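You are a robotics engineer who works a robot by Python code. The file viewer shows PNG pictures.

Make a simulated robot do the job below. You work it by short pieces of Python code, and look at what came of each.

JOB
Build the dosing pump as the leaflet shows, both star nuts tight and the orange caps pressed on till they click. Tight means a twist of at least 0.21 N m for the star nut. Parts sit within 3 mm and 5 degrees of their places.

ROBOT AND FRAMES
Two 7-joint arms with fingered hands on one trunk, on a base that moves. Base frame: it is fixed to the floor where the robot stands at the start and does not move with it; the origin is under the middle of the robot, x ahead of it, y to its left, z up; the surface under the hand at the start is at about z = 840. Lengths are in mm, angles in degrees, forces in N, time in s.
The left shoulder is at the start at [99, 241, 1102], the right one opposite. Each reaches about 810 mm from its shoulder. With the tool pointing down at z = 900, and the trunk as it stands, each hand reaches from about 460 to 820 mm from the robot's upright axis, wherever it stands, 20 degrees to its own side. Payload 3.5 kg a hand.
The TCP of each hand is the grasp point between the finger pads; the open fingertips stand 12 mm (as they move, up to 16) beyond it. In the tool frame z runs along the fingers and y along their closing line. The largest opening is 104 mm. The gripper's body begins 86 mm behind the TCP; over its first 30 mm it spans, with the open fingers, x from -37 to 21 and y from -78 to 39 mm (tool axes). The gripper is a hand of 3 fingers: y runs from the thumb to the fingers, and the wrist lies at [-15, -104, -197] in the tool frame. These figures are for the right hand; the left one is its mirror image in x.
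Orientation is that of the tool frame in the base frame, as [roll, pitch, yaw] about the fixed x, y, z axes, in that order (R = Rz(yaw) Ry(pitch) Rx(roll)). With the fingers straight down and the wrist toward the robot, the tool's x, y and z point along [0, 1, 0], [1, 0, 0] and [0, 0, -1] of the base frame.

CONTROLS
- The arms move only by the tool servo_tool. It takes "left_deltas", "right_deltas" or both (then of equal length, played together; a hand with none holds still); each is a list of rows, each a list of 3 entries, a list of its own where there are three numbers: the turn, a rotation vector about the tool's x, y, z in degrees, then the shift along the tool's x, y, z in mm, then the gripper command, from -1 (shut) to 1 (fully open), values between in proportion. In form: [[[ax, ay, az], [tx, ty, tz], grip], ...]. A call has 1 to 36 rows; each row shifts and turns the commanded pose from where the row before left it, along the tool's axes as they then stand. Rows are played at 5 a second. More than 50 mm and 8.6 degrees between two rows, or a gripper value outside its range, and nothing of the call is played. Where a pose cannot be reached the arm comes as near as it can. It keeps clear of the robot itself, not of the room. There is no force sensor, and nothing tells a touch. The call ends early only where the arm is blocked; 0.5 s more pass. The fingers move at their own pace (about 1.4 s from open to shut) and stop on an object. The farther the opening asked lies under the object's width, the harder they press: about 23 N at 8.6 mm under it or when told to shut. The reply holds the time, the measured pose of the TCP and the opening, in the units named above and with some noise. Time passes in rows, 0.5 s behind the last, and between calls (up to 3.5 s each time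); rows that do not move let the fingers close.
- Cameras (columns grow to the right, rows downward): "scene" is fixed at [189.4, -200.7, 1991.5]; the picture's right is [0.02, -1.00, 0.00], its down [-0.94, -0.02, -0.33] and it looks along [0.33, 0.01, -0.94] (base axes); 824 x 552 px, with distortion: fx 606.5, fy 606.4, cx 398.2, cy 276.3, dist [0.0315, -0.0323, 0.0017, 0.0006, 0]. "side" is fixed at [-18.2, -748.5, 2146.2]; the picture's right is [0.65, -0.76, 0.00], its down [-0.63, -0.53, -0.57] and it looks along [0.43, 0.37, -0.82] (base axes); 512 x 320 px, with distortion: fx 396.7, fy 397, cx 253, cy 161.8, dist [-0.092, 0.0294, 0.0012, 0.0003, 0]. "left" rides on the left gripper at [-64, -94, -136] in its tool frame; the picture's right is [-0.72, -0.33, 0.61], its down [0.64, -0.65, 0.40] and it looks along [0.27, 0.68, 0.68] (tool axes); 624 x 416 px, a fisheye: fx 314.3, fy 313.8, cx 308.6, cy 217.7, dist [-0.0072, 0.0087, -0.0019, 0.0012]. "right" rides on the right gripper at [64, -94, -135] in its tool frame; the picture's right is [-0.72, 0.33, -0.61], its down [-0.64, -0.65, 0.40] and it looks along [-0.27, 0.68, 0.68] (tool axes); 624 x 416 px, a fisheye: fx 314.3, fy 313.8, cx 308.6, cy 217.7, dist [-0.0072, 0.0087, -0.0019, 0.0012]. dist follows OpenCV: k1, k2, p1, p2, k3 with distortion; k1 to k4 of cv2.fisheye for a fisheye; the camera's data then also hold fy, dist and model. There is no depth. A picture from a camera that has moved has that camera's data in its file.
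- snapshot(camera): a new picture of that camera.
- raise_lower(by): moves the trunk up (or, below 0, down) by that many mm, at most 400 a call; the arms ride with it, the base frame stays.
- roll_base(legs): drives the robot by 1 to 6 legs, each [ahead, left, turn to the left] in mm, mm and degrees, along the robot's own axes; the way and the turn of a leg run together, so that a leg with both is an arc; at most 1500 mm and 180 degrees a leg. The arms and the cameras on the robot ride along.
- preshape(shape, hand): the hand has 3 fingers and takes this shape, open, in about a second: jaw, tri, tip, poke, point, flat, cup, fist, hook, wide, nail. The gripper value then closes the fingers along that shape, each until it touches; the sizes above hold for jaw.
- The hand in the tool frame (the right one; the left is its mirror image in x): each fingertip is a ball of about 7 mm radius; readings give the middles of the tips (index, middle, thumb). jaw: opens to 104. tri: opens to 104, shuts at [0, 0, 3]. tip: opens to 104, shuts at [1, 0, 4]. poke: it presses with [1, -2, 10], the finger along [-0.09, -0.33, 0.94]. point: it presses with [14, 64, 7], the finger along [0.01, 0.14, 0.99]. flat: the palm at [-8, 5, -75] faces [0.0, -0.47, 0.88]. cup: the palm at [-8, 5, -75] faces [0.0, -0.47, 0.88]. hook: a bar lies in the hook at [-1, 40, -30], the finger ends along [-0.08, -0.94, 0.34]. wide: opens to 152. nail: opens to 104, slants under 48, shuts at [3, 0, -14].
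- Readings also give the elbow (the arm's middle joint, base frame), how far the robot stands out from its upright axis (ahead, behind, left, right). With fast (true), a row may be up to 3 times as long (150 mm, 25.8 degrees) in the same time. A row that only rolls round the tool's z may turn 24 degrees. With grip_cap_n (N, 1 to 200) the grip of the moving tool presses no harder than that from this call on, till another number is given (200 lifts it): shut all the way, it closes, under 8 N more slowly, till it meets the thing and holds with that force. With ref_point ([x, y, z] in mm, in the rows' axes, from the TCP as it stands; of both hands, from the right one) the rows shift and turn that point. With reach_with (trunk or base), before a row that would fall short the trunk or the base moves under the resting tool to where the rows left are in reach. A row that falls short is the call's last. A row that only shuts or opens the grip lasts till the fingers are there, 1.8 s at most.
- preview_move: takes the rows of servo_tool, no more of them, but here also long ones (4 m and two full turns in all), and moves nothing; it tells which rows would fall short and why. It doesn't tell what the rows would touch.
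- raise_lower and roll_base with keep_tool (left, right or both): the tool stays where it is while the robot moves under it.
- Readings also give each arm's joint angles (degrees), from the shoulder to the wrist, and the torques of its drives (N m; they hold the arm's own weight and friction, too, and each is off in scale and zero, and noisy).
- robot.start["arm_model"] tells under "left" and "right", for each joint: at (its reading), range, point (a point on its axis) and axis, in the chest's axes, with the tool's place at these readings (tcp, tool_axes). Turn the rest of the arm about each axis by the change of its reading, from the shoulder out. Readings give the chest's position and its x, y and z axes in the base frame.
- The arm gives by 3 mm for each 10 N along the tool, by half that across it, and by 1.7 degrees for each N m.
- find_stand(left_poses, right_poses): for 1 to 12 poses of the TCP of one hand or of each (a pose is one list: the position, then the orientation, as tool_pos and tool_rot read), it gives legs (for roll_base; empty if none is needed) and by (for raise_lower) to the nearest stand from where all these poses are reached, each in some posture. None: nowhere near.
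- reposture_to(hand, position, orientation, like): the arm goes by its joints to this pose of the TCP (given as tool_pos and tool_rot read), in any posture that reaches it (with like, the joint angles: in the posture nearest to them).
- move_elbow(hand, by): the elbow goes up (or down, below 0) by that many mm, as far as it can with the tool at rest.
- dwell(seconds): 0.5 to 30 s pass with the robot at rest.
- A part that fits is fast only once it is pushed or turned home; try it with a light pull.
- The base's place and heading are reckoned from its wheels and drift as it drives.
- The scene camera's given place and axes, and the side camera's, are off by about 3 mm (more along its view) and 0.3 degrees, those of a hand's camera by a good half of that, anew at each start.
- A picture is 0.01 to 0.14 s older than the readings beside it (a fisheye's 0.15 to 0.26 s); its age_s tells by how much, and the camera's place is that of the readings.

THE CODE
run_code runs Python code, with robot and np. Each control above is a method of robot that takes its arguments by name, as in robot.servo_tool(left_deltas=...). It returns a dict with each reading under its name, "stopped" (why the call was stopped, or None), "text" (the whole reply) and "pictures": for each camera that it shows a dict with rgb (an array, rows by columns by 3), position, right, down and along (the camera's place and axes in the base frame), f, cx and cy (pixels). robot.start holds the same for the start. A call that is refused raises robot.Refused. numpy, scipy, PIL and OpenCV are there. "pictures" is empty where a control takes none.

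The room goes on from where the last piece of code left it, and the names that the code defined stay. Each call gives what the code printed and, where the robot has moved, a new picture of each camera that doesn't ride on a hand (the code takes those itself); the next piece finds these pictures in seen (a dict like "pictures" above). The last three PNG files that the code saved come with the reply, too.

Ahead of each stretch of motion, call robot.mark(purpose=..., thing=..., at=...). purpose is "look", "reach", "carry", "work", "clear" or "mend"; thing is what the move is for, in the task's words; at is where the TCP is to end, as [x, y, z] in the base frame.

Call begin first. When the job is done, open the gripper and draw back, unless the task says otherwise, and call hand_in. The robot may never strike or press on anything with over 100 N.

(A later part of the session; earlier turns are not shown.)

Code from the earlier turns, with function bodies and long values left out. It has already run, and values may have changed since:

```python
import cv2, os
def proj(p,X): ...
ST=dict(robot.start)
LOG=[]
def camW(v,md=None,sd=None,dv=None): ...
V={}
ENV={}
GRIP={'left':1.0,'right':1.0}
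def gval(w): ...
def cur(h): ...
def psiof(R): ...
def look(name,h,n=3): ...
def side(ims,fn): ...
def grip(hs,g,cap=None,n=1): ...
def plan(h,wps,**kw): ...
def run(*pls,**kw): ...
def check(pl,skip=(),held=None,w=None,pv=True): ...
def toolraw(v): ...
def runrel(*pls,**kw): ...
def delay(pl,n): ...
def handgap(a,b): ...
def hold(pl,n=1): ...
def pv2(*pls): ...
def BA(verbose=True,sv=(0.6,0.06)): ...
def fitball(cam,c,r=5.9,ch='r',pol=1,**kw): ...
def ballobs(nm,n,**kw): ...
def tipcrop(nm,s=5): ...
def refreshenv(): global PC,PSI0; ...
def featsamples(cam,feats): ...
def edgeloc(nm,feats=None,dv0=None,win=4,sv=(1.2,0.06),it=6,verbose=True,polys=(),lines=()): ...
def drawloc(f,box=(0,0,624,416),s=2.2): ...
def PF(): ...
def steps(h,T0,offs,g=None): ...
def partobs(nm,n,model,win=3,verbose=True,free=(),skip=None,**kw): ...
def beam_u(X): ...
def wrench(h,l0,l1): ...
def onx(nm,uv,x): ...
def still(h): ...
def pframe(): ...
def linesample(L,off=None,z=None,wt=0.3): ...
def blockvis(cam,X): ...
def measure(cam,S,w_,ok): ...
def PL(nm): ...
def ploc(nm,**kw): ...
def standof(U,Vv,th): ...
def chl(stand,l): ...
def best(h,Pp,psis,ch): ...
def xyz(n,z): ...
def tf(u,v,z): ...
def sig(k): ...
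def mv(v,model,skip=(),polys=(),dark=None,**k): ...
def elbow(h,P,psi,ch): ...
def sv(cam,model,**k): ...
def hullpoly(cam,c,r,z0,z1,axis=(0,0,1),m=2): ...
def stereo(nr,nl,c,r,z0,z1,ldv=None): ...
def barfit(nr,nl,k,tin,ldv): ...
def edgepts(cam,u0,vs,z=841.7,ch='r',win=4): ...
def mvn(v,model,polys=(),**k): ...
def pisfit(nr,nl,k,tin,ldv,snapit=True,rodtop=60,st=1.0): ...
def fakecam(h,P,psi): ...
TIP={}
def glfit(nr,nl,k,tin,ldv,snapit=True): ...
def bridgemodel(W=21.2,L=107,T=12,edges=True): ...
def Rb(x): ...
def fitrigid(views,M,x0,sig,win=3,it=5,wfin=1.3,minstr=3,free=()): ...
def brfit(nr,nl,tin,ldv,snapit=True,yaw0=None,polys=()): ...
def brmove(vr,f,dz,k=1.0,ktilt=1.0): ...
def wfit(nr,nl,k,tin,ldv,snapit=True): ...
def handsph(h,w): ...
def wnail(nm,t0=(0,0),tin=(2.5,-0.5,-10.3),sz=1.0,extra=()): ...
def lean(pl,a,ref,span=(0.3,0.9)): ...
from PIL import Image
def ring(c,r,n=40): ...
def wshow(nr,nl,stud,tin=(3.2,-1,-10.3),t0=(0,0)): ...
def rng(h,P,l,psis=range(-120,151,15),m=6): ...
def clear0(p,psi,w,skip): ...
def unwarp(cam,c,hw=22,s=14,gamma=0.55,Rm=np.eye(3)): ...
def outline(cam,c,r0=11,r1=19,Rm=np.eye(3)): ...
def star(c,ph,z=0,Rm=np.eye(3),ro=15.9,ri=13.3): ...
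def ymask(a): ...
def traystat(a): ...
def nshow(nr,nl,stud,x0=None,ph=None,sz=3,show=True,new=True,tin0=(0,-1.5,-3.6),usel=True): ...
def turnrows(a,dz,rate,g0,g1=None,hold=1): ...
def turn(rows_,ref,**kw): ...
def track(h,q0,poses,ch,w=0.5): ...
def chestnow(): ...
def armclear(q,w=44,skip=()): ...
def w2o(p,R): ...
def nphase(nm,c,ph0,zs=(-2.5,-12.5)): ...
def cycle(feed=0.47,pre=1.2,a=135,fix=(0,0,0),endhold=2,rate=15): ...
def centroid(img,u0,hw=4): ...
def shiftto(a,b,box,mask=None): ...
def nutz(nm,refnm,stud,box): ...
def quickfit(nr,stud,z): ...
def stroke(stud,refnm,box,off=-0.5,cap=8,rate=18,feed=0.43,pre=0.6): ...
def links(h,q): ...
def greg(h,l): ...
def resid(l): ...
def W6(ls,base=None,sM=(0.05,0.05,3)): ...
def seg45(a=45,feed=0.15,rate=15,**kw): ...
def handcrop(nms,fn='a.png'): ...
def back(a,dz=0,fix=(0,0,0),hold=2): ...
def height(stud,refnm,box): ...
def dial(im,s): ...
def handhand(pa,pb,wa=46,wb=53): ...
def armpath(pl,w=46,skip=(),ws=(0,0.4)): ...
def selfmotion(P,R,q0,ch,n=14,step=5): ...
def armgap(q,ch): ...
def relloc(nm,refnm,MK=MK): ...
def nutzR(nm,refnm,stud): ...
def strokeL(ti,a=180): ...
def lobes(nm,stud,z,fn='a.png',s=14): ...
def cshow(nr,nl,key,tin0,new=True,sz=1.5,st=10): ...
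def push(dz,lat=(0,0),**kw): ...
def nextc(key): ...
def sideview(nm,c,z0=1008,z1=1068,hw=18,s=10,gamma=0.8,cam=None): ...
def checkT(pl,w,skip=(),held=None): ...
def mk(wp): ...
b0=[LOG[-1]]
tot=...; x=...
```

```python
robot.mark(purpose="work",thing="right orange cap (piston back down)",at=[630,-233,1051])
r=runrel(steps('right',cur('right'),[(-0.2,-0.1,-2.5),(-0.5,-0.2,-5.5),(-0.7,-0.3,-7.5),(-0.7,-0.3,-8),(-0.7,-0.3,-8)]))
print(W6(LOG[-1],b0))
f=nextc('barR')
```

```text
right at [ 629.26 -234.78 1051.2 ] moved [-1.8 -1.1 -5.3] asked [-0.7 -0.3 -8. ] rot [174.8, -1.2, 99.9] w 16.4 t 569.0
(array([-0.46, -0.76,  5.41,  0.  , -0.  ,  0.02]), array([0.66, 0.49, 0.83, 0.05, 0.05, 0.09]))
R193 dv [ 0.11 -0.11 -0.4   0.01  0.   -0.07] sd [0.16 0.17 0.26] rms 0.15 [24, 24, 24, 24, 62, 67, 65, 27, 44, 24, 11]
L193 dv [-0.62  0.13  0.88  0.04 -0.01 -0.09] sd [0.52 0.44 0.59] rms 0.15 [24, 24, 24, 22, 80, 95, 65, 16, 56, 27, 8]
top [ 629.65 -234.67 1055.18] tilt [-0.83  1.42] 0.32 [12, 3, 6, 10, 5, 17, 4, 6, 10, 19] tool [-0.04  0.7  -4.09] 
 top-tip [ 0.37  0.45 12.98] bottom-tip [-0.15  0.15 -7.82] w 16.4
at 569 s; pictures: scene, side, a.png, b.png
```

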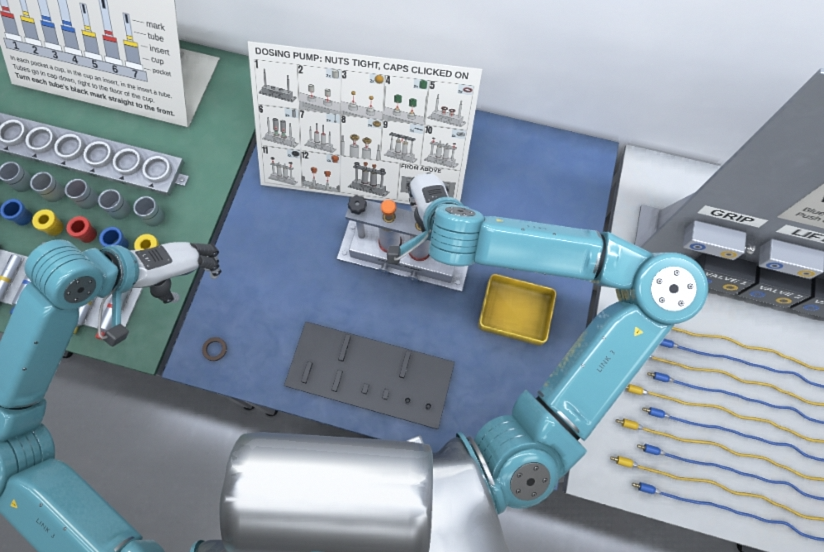

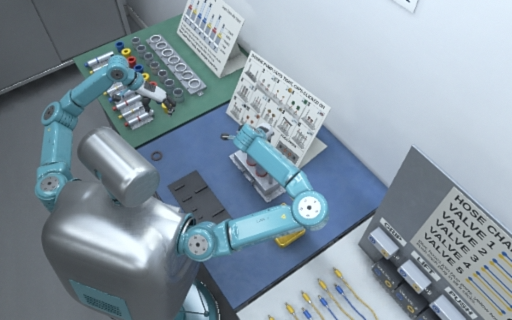

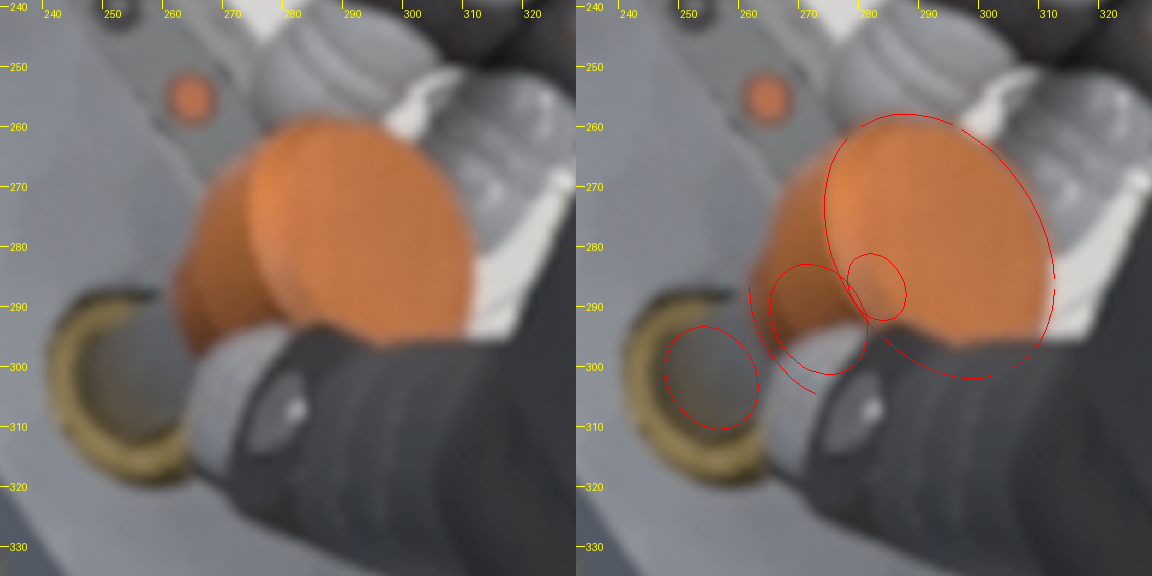

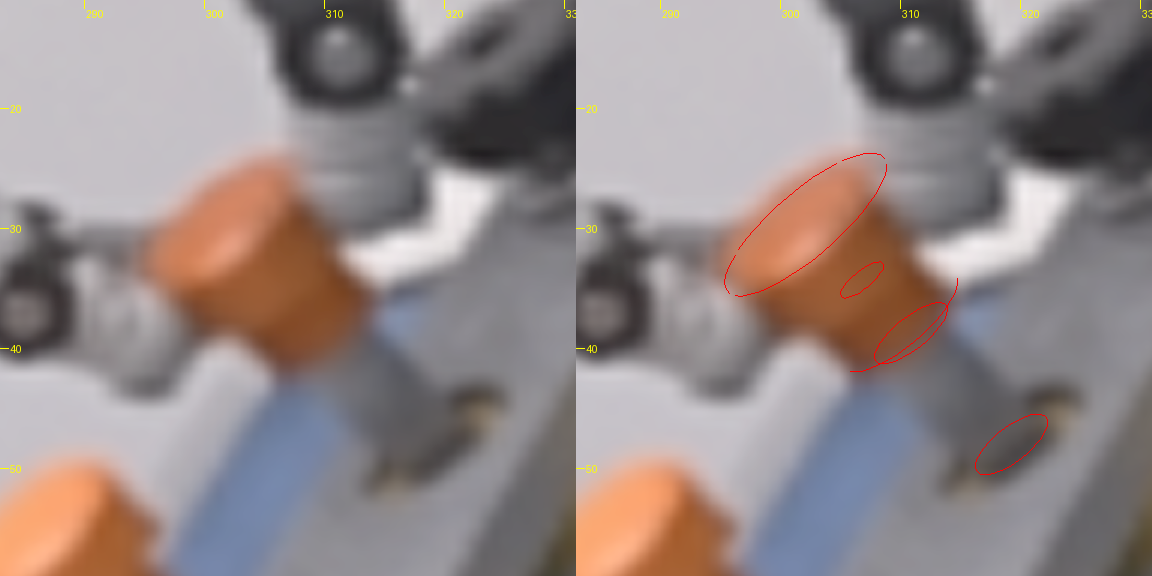

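```python
ims=[sideview(n,TIP['barR'],s=7) for n in ['L183','L187','L189','L190','L191','L192','L193']]
side(ims,'a.png')
ims=[sideview(n,TIP['barL'],s=7) for n in ['L166','L172','L178','L180','L182','L183','L193']]
side(ims,'b.png')
for n in ['L183','L193']:
    cam=camW(V[n]); d=TIP['barR']-cam['position']; print(n,cam['position'],np.linalg.norm(d),np.degrees(np.arctan2(-d[2],np.hypot(*d[:2]))))
```

```text
L183 [ 380.13  162.18 1211.38] 498.54320681171805 19.83724936958269
L193 [ 379.79  162.18 1211.15] 498.6381382016237 19.80506359061652
at 569 s; pictures: a.png, b.png
```

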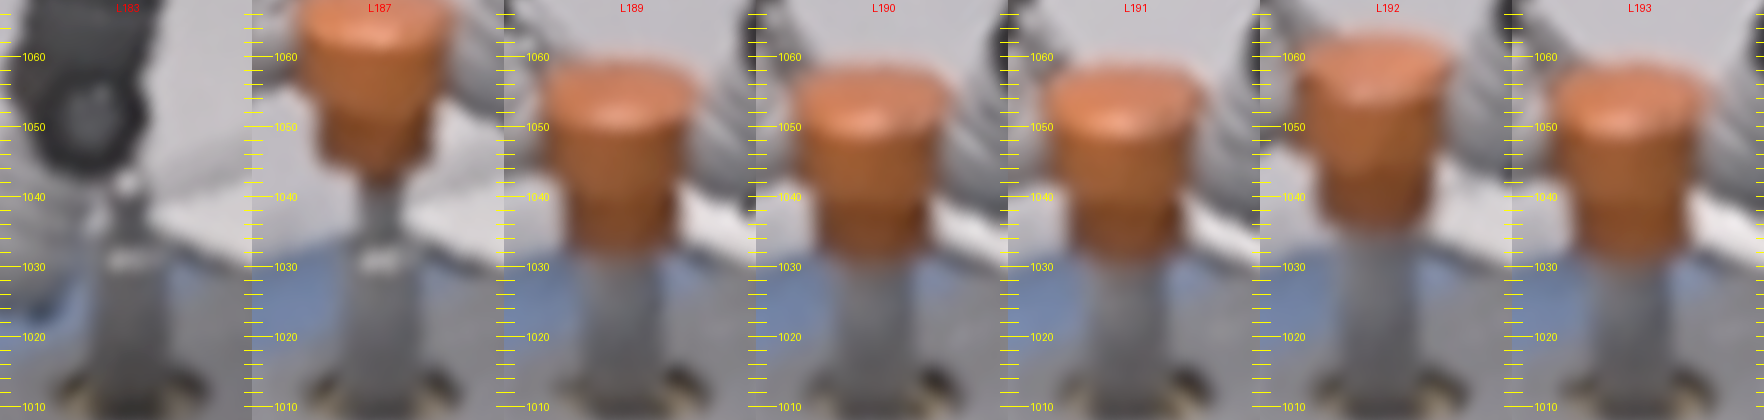

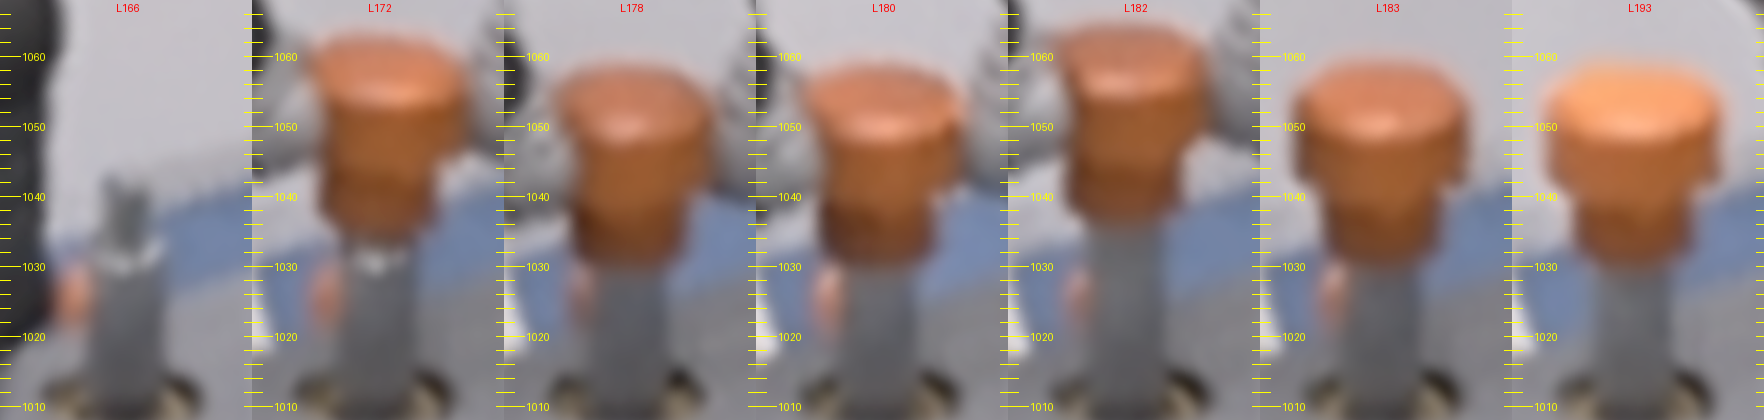

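```python
print(V['R190'].keys()); print(LOG[-1].keys())
def tof(v):
    for k in ('time','t'):
        if k in v: return v[k]
    return None
def orange(nm,c):
    cam=camW(V[nm]); d=np.array(c[:2])-cam['position'][:2]; d/=np.linalg.norm(d); a=np.array([d[1],-d[0],0])
    zs=np.linspace(1072,1020,521); out=[]
    for u0 in (-3,-1.5,0,1.5,3):
        P=np.r_[c[:2],0]+u0*a+zs[:,None]*np.array([0,0,1.]); u=proj(cam,P).astype(np.float32)
        im=cv2.remap(cam['rgb'].astype(np.float32),u[:,0][None],u[:,1][None],cv2.INTER_CUBIC)[0]; out.append(im)
    im=np.mean(out,0); s=im[:,0]-im[:,2]
    on=np.where(s>0.5*np.percentile(s,85))[0]; i0=on[0]
    # top edge: half of the local plateau; bottom edge likewise
    top=np.interp(0.5*(s[i0+20:i0+35].mean()+s[max(i0-35,0):max(i0-22,1)].mean()),s[max(i0-20,0):i0+18],zs[max(i0-20,0):i0+18])
    on=np.where(s>30)[0]; i1=on[-1]
    hi=s[i1-40:i1-22].mean(); lo=s[i1+25:i1+45].mean(); j=i1-25+np.argmax(s[i1-25:i1+25]<0.5*(hi+lo))
    return round(float(top),2),round(float(zs[j]),2)
for key,ns in (('barL',range(172,184)),('barR',range(187,194))):
    for n in ns:
        try: print(key,n,orange('L%d'%n,TIP[key]),tof(V['R%d'%n]))
        except Exception as e: print(n,e)
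```

```text
dict_keys(['hand', 'pic', 'tp', 'tr', 'stand', 'tips', 'obs', 'avg', 'dv'])
dict_keys(['stopped', 'time', 'left_tool_pos', 'left_tool_rot', 'left_width', 'left_shape', 'left_fingertips', 'left_joint angles', 'left_joint torques', 'left_elbow', 'right_tool_pos', 'right_tool_rot', 'right_width', 'right_shape', 'right_fingertips', 'right_joint angles', 'right_joint torques', 'right_elbow', "right joints allow a turn about the tool's z of", 'trunk travel left (down, up)', 'robot x, y, heading', 'stands out', 'chest position', 'chest axes'])
barL 172 (1062.89, 1034.0) None
barL 173 (1059.65, 1030.8) None
barL 174 (1058.72, 1029.6) None
barL 175 (1058.71, 1029.5) None
barL 176 (1058.41, 1029.4) None
barL 177 (1058.51, 1029.5) None
barL 178 (1058.62, 1029.7) None
barL 179 (1058.39, 1029.6) None
barL 180 (1058.73, 1029.9) None
barL 181 (1059.94, 1030.9) None
barL 182 (1064.43, 1035.9) None
barL 183 (1059.19, 1030.0) None
barR 187 (1070.43, 1042.3) None
barR 188 (1063.15, 1034.6) None
barR 189 (1059.53, 1031.1) None
barR 190 (1058.75, 1030.3) None
barR 191 (1058.85, 1030.3) None
barR 192 (1063.32, 1034.7) None
barR 193 (1059.12, 1030.3) None
at 569 s; pictures: none, as the robot has not moved
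```

```python
for i,l in enumerate(LOG[-34:]):
    j=len(LOG)-34+i
    tags=[n for n in range(170,194) if 'R%d'%n in V and np.linalg.norm(np.array(V['R%d'%n]['tp'])-np.array(l['right_tool_pos']))<0.35]
    print(j,l['time'],l['right_tool_pos'],l['right_width'],W6(l,b0)[0][:3],tags)
```

```text
224 520.1 [659.1, -120.8, 1032.9] 20.5 [-2.81 -0.5  -0.92] []
225 521.2 [657.8, -122.2, 1032.0] 20.7 [-1.46 -2.44 -0.39] []
226 521.7 [657.7, -122.4, 1032.0] 20.3 [-1.74 -2.74  0.08] []
227 523.1 [659.2, -121.3, 1032.4] 43.6 [0.24 0.   0.36] []
228 527.2 [652.0, 74.6, 882.7] 41.2 [-0.91 -1.03  1.28] []
229 528.7 [655.5, 77.2, 860.2] 41.2 [ 0.69  0.04 -0.03] []
230 530.4 [654.0, 76.5, 859.2] 18.5 [ 0.06 -0.1   0.56] []
231 532.1 [656.8, 74.9, 890.8] 15.8 [-0.12 -0.33  0.23] []
232 535.6 [645.9, -179.9, 1062.7] 16.1 [-0.15 -0.14  0.31] [170]
233 536.7 [644.9, -176.9, 1060.8] 16.1 [-0.13 -0.22  0.27] [171]
234 537.8 [643.5, -177.6, 1054.3] 16.2 [-0.5  -0.7   0.85] [172]
235 538.6 [643.0, -177.9, 1051.5] 14.2 [ 0.4  -0.51  1.72] [173]
236 539.4 [643.4, -177.7, 1050.5] 14.0 [ 0.11 -1.23  5.09] [174]
237 540.1 [643.4, -177.5, 1050.1] 14.1 [-0.66 -2.18  9.58] [175]
238 541.0 [643.6, -176.3, 1050.1] 14.5 [-1.05 -2.83 13.77] [176]
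239 541.8 [643.7, -176.5, 1049.8] 14.6 [-1.41 -3.16 17.04] [177]
240 542.5 [643.2, -177.7, 1049.6] 14.5 [-1.77 -3.18 21.77] [178]
241 543.3 [643.3, -177.5, 1049.2] 14.9 [-3.13 -3.9  25.74] [179]
242 544.6 [645.7, -177.4, 1051.2] 15.0 [ 0.67 -0.08  2.33] [180]
243 545.5 [643.2, -177.6, 1052.8] 15.3 [-0.23 -0.76 -1.21] [181]
244 546.4 [645.2, -176.4, 1058.0] 15.3 [ 0.07 -0.6  -0.98] [182]
245 547.9 [645.2, -176.9, 1051.4] 15.4 [-0.43 -0.83  3.05] []
246 549.2 [644.2, -177.4, 1049.6] 40.1 [ 0.27  0.06 -0.5 ] [183]
247 554.1 [885.5, -484.8, 885.3] 37.7 [-0.88 -0.19  0.86] [184]
248 555.5 [885.3, -483.8, 860.0] 37.7 [ 0.9  -0.26 -1.17] [185]
249 556.8 [885.2, -484.0, 860.1] 19.2 [-1.6   0.3   1.28] [185]
250 558.4 [876.8, -484.0, 889.6] 18.5 [ 0.2   0.13 -0.49] [186]
251 562.7 [629.5, -235.6, 1062.4] 17.7 [0. 0. 0.] [187]
252 563.8 [629.2, -236.7, 1054.0] 17.7 [-0.34 -0.69  0.27] [188]
253 564.6 [630.2, -235.4, 1051.4] 15.3 [-0.28 -0.41  5.25] [189]
254 565.2 [628.9, -235.7, 1050.6] 15.8 [-1.7  -1.78 15.95] [190]
255 565.9 [628.4, -234.2, 1049.0] 16.0 [-2.17 -2.04 24.6 ] [191]
256 567.9 [631.4, -234.4, 1056.5] 16.1 [ 0.87  0.31 -2.29] [192]
257 569.0 [629.6, -235.5, 1051.2] 16.4 [-0.46 -0.76  5.41] [193]
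at 569 s; pictures: none, as the robot has not moved
```

```python
ENV['capRon']=('c',TIP['barR'][:2].copy(),13,1032,1056)
print(ST['right_joint angles'],ST['right_elbow'],ST['chest position'],ST['robot x, y, heading'],GRIP, psiof(cur('right')[1]))
p0,R0=cur('right')
for end in [(560,-290,1150,5),(570,-330,1140,0),(540,-260,1150,10),(600,-340,1150,0),(520,-250,1130,10)]:
    pl=plan('right',[(p0[0],p0[1],1085,10),end],g=1.0,gspan=(0.35,1.0))
    print(end); check(pl,skip=('capRon','rodR')); armpath(pl)
```

```text
[137.4, 63.7, -109.4, 126.2, 70.2, -79.3, 76.7] [450.6, -547.3, 1218.5] [117.3, -146.3, 1135.5] [56.5, -173.6, 22.5] {'left': 0.03846153846153855, 'right': -1.0} 9.848890834707273
(560, -290, 1150, 5)
right 7 rows; clearance [(26.6, 'capLon', 0.0, 2), (27.5, 'bridge', 0.0, 0), (30.4, 'bossR', 0.0, 0), (32.8, 'nutRon', 0.3, 10)] every row is in reach
  w 0 arm clearance (157, 'panel') last q [ 154.   67. -101.  125.   92.  -99.   72.] maxerr 0.0 min margin 16 q2 max 66
  w 0.4 arm clearance (151, 'panel') last q [ 147.   67.  -94.  125.   91. -102.   72.] maxerr 0.0 min margin 13 q2 max 67
(570, -330, 1140, 0)
right 8 rows; clearance [(26.6, 'capLon', 0.0, 2), (27.5, 'bridge', 0.0, 0), (30.4, 'bossR', 0.0, 0), (32.7, 'nutRon', 0.0, 10)] every row is in reach
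  w 0 arm clearance (157, 'panel') last q [ 154.   73. -102.  126.   89. -102.   70.] maxerr 0.0 min margin 13 q2 max 73
  w 0.4 arm clearance (151, 'panel') last q [ 147.   74.  -94.  126.   88. -104.   70.] maxerr 0.0 min margin 10 q2 max 73
(540, -260, 1150, 10)
right 7 rows; clearance [(26.6, 'capLon', 0.0, 2), (27.5, 'bridge', 0.0, 0), (30.4, 'bossR', 0.0, 0), (32.8, 'nutRon', 0.3, 10)] every row is in reach
  w 0 arm clearance (157, 'panel') last q [153.  63. -99. 127.  95. -96.  74.] maxerr 0.0 min margin 16 q2 max 63
  w 0.4 arm clearance (151, 'panel') last q [ 147.   63.  -92.  127.   94. -100.   74.] maxerr 0.0 min margin 15 q2 max 63
(600, -340, 1150, 0)
right 8 rows; clearance [(26.6, 'capLon', 0.0, 2), (27.5, 'bridge', 0.0, 0), (30.4, 'bossR', 0.0, 0), (32.7, 'nutRon', 0.0, 10)] every row is in reach
  w 0 arm clearance (157, 'panel') last q [ 153.   73. -103.  119.   87. -100.   64.] maxerr 0.0 min margin 14 q2 max 72
  w 0.4 arm clearance (151, 'panel') last q [ 146.   73.  -94.  119.   86. -103.   64.] maxerr 0.0 min margin 12 q2 max 72
(520, -250, 1130, 10)
right 8 rows; clearance [(26.6, 'capLon', 0.0, 2), (27.5, 'bridge', 0.0, 0), (30.4, 'bossR', 0.0, 0), (32.6, 'nutRon', 0.0, 10)] every row is in reach
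  w 0 arm clearance (157, 'panel') last q [153.  62. -99. 133.  95. -96.  80.] maxerr 0.0 min margin 10 q2 max 62
  w 0.4 arm clearance (151, 'panel') last q [146.  63. -92. 133.  94. -99.  80.] maxerr 0.0 min margin 10 q2 max 63
at 569 s; pictures: scene, side
```

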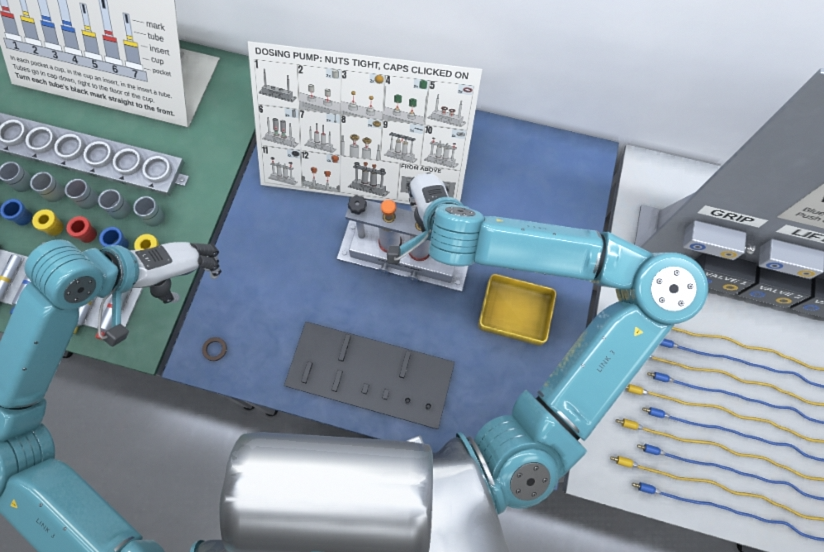

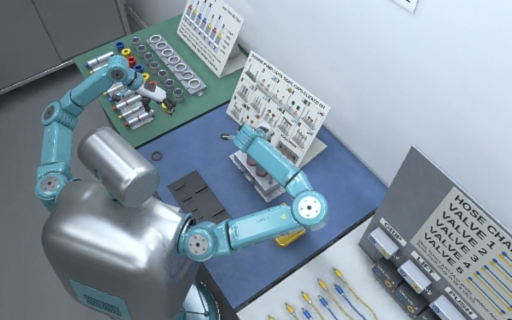

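```python
robot.mark(purpose="clear",thing="right orange cap",at=[545,-300,1145])
grip(['right'],gval(42))
p0,R0=cur('right')
pl=plan('right',[(p0[0],p0[1],1088,10),(545,-300,1145,8)],g=1.0,gspan=(0.2,0.9))
c,ok=check(pl,skip=('capRon','rodR')); armpath(pl)
print(np.round([q for q,R in pl['poses']],1))
if ok and c>15: r=run(pl,grip_cap_n=200)
look('R194','right'); look('L194','left')
Image.fromarray(V['R194']['pic']['rgb']).resize((1248,832),Image.LANCZOS).save('a.png')
Image.fromarray(V['L194']['pic']['rgb']).resize((1248,832),Image.LANCZOS).save('b.png')
```

```text
right w 42.1 [[8.7, 29.0, 4.1], [-8.8, 28.5, 3.4], [0.1, -28.8, 2.4]] [ 628.06 -233.78 1047.5 ] [175.3, -1.2, 99.9] t 570.4
right 8 rows; clearance [(25.8, 'bridge', 0.0, 0), (26.4, 'capLon', 0.3, 0), (31.8, 'nutRon', 0.0, 20), (35.1, 'rodL', 1.0, 0)] every row is in reach
  w 0 arm clearance (155, 'panel') last q [ 155.   71. -100.  129.   94.  -99.   69.] maxerr 0.0 min margin 14 q2 max 70
  w 0.4 arm clearance (150, 'panel') last q [ 146.   71.  -90.  129.   93. -102.   70.] maxerr 0.0 min margin 12 q2 max 70
[[ 629.1 -233.8 1057.8]
 [ 628.5 -233.8 1079.8]
 [ 623.6 -236.7 1103.5]
 [ 604.  -252.1 1125.4]
 [ 580.6 -271.  1137.7]
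 [ 562.4 -285.8 1142.8]
 [ 550.4 -295.6 1144.6]
 [ 545.  -300.  1145. ]]
right at [ 543.63 -299.77 1145.6 ] err [-1.37  0.23  0.6 ] rot [179.7, 0.0, 98.1] w 98.4 t 572.5
at 572 s; pictures: scene, side, a.png, b.png
```

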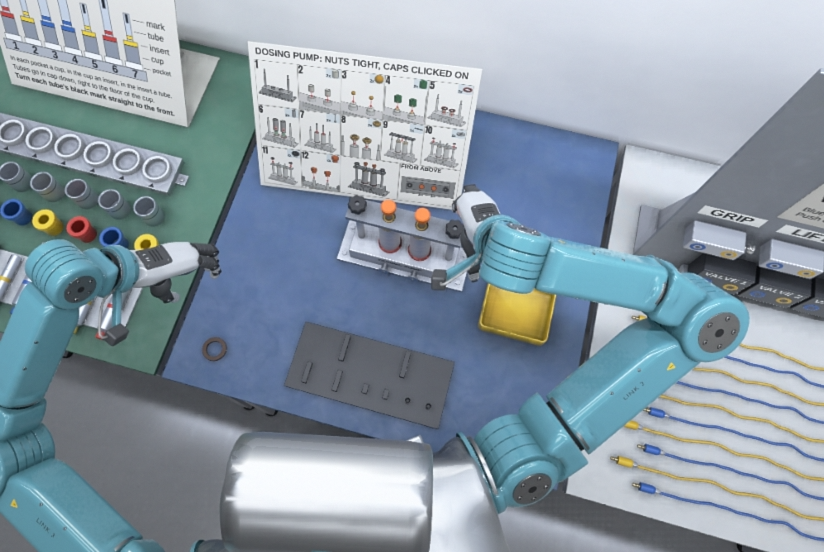

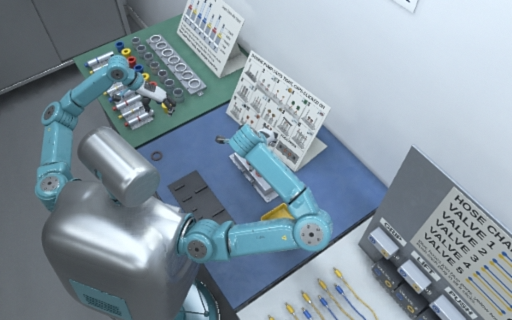

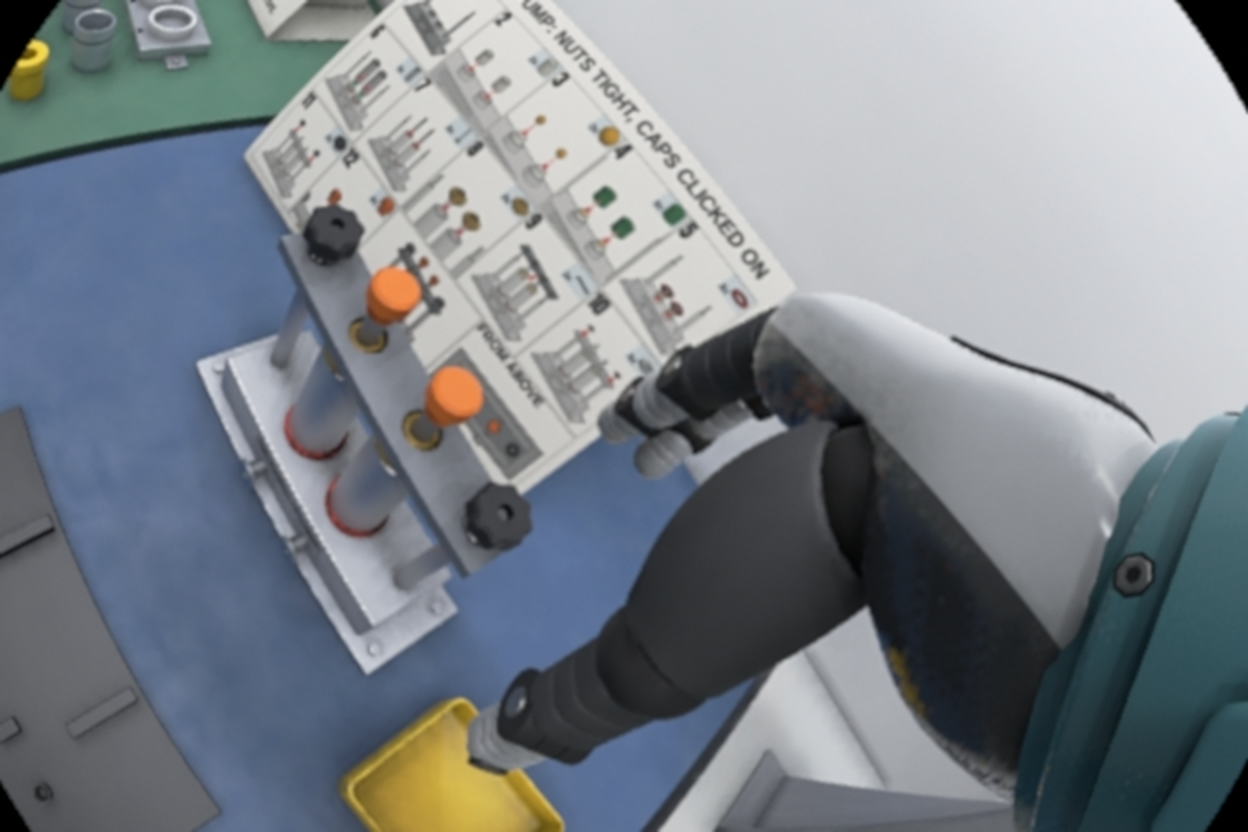

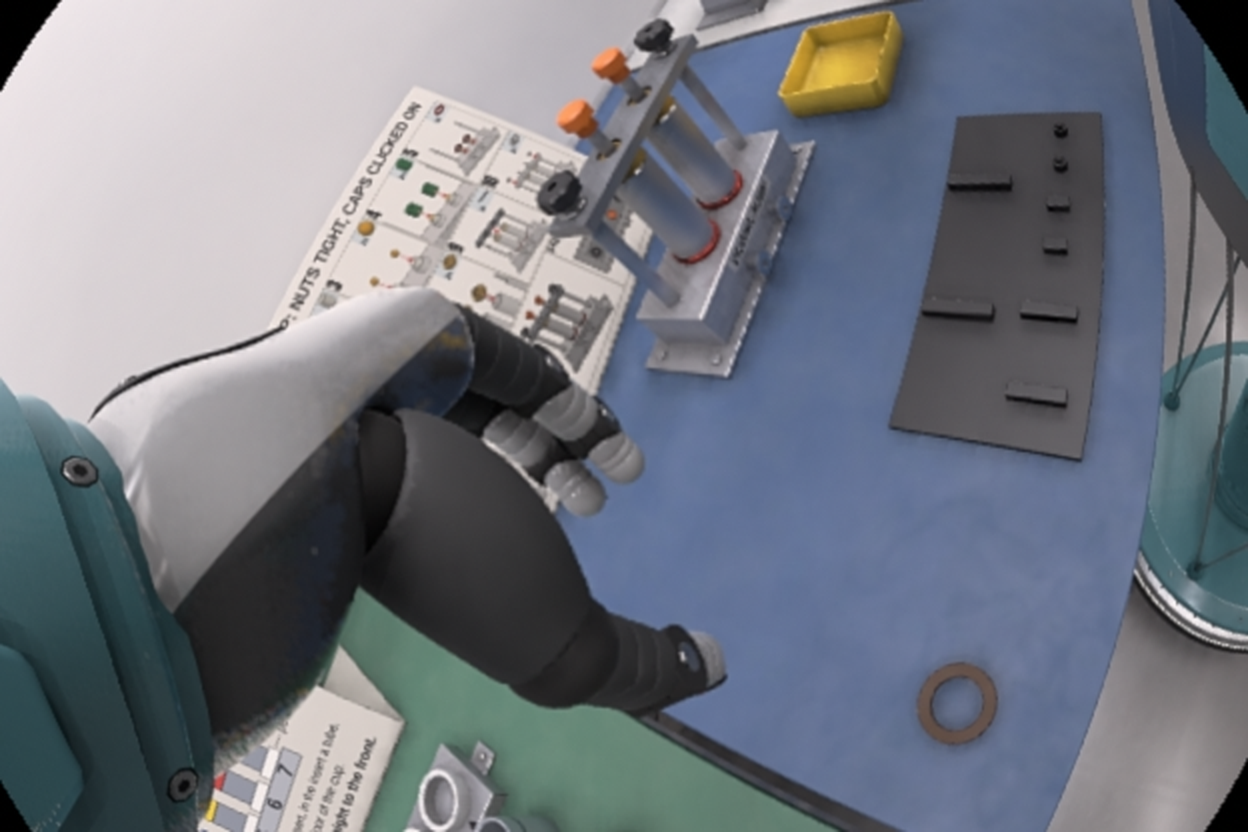

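```python
ploc('R194'); ploc('L194',dv0=V['L166']['dv'])
print(orange('L194',TIP['barL']),orange('L194',TIP['barR']))
side([sideview('L194',c,z0=1000,z1=1068,hw=22,s=7) for c in ([657.8,-121.8],TIP['barL'],TIP['barR'],[614.1,-292.2])],'a.png')
side([sideview('R194',c,z0=990,z1=1072,hw=22,s=7) for c in ([657.8,-121.8],TIP['barL'],TIP['barR'],[614.1,-292.2])],'b.png')
s0=robot.start['pictures']['scene']['rgb']; s1=robot.snapshot(camera='scene')['pictures']['scene']['rgb']
Image.fromarray(np.hstack([s0,s1])).save('c.png')
```

```text
R194 dv [ 1.67 -0.24  0.73  0.01 -0.03 -0.02] sd [0.32 0.27 0.5 ] rms 0.15 [24, 24, 24, 12, 64, 67, 66, 22, 56, 23, 27]
L194 dv [-0.9   0.03  0.88  0.03 -0.01 -0.09] sd [0.52 0.45 0.59] rms 0.15 [24, 24, 24, 23, 81, 96, 66, 16, 56, 27, 8]
(1059.32, 1029.8) (1059.22, 1030.5)
at 572 s; pictures: a.png, b.png, c.png
```

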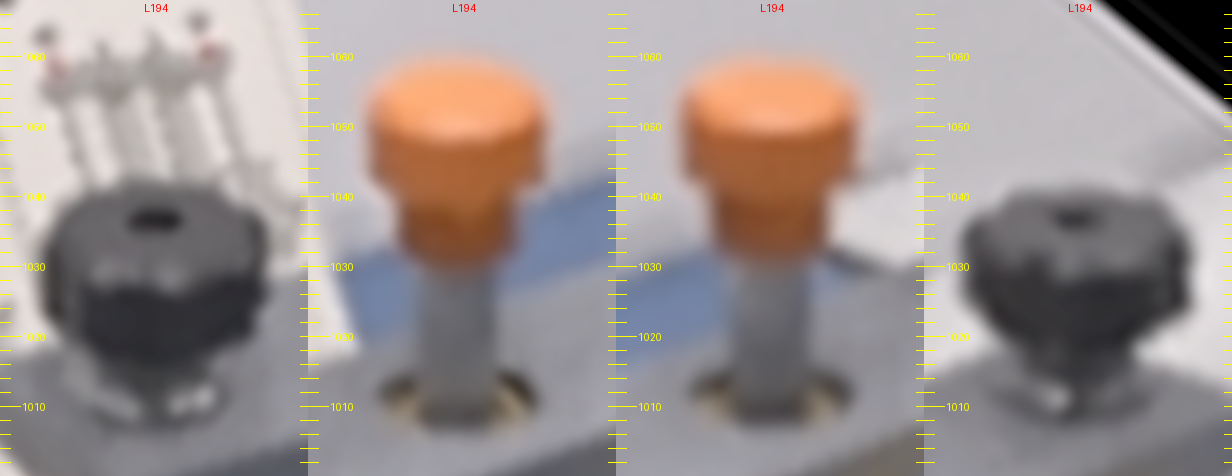

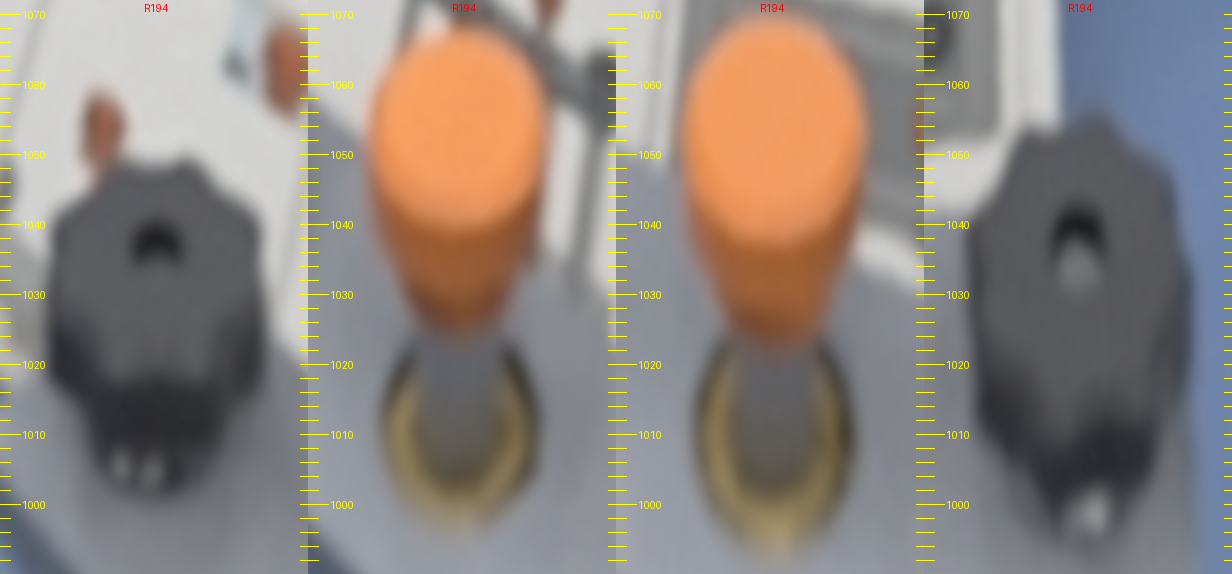

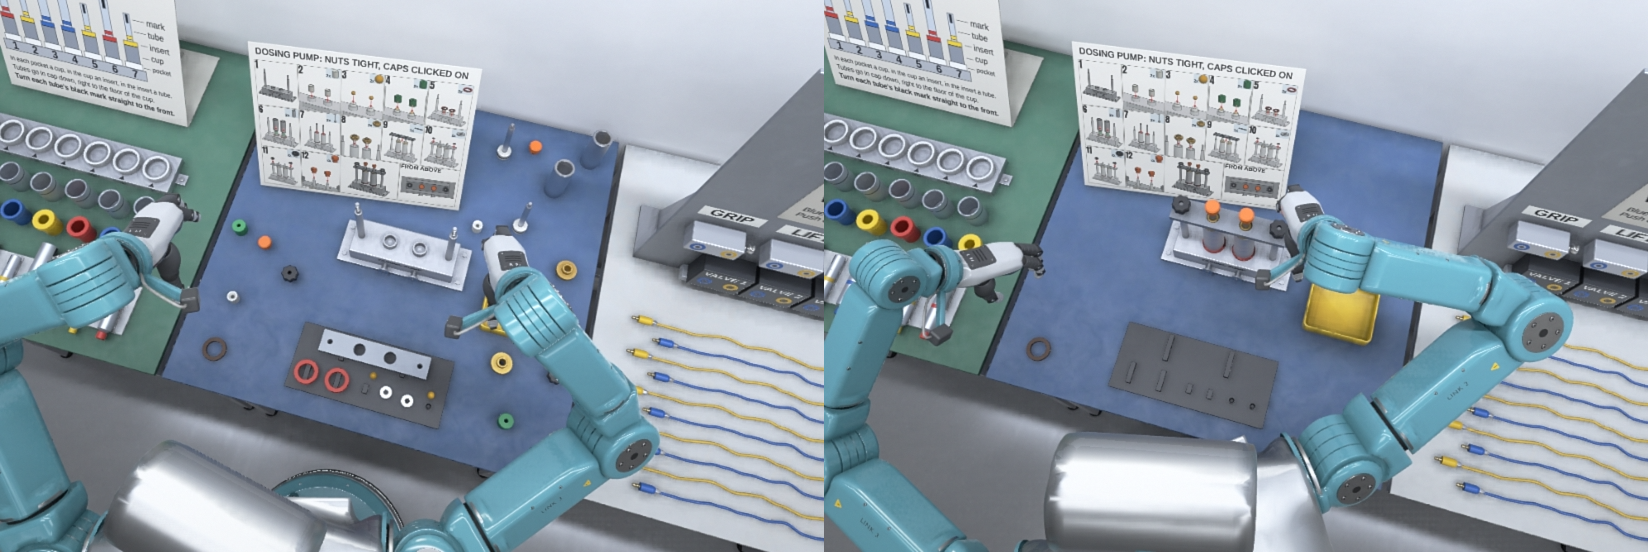

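Request:
hand_in()

```text
Handed in.
```

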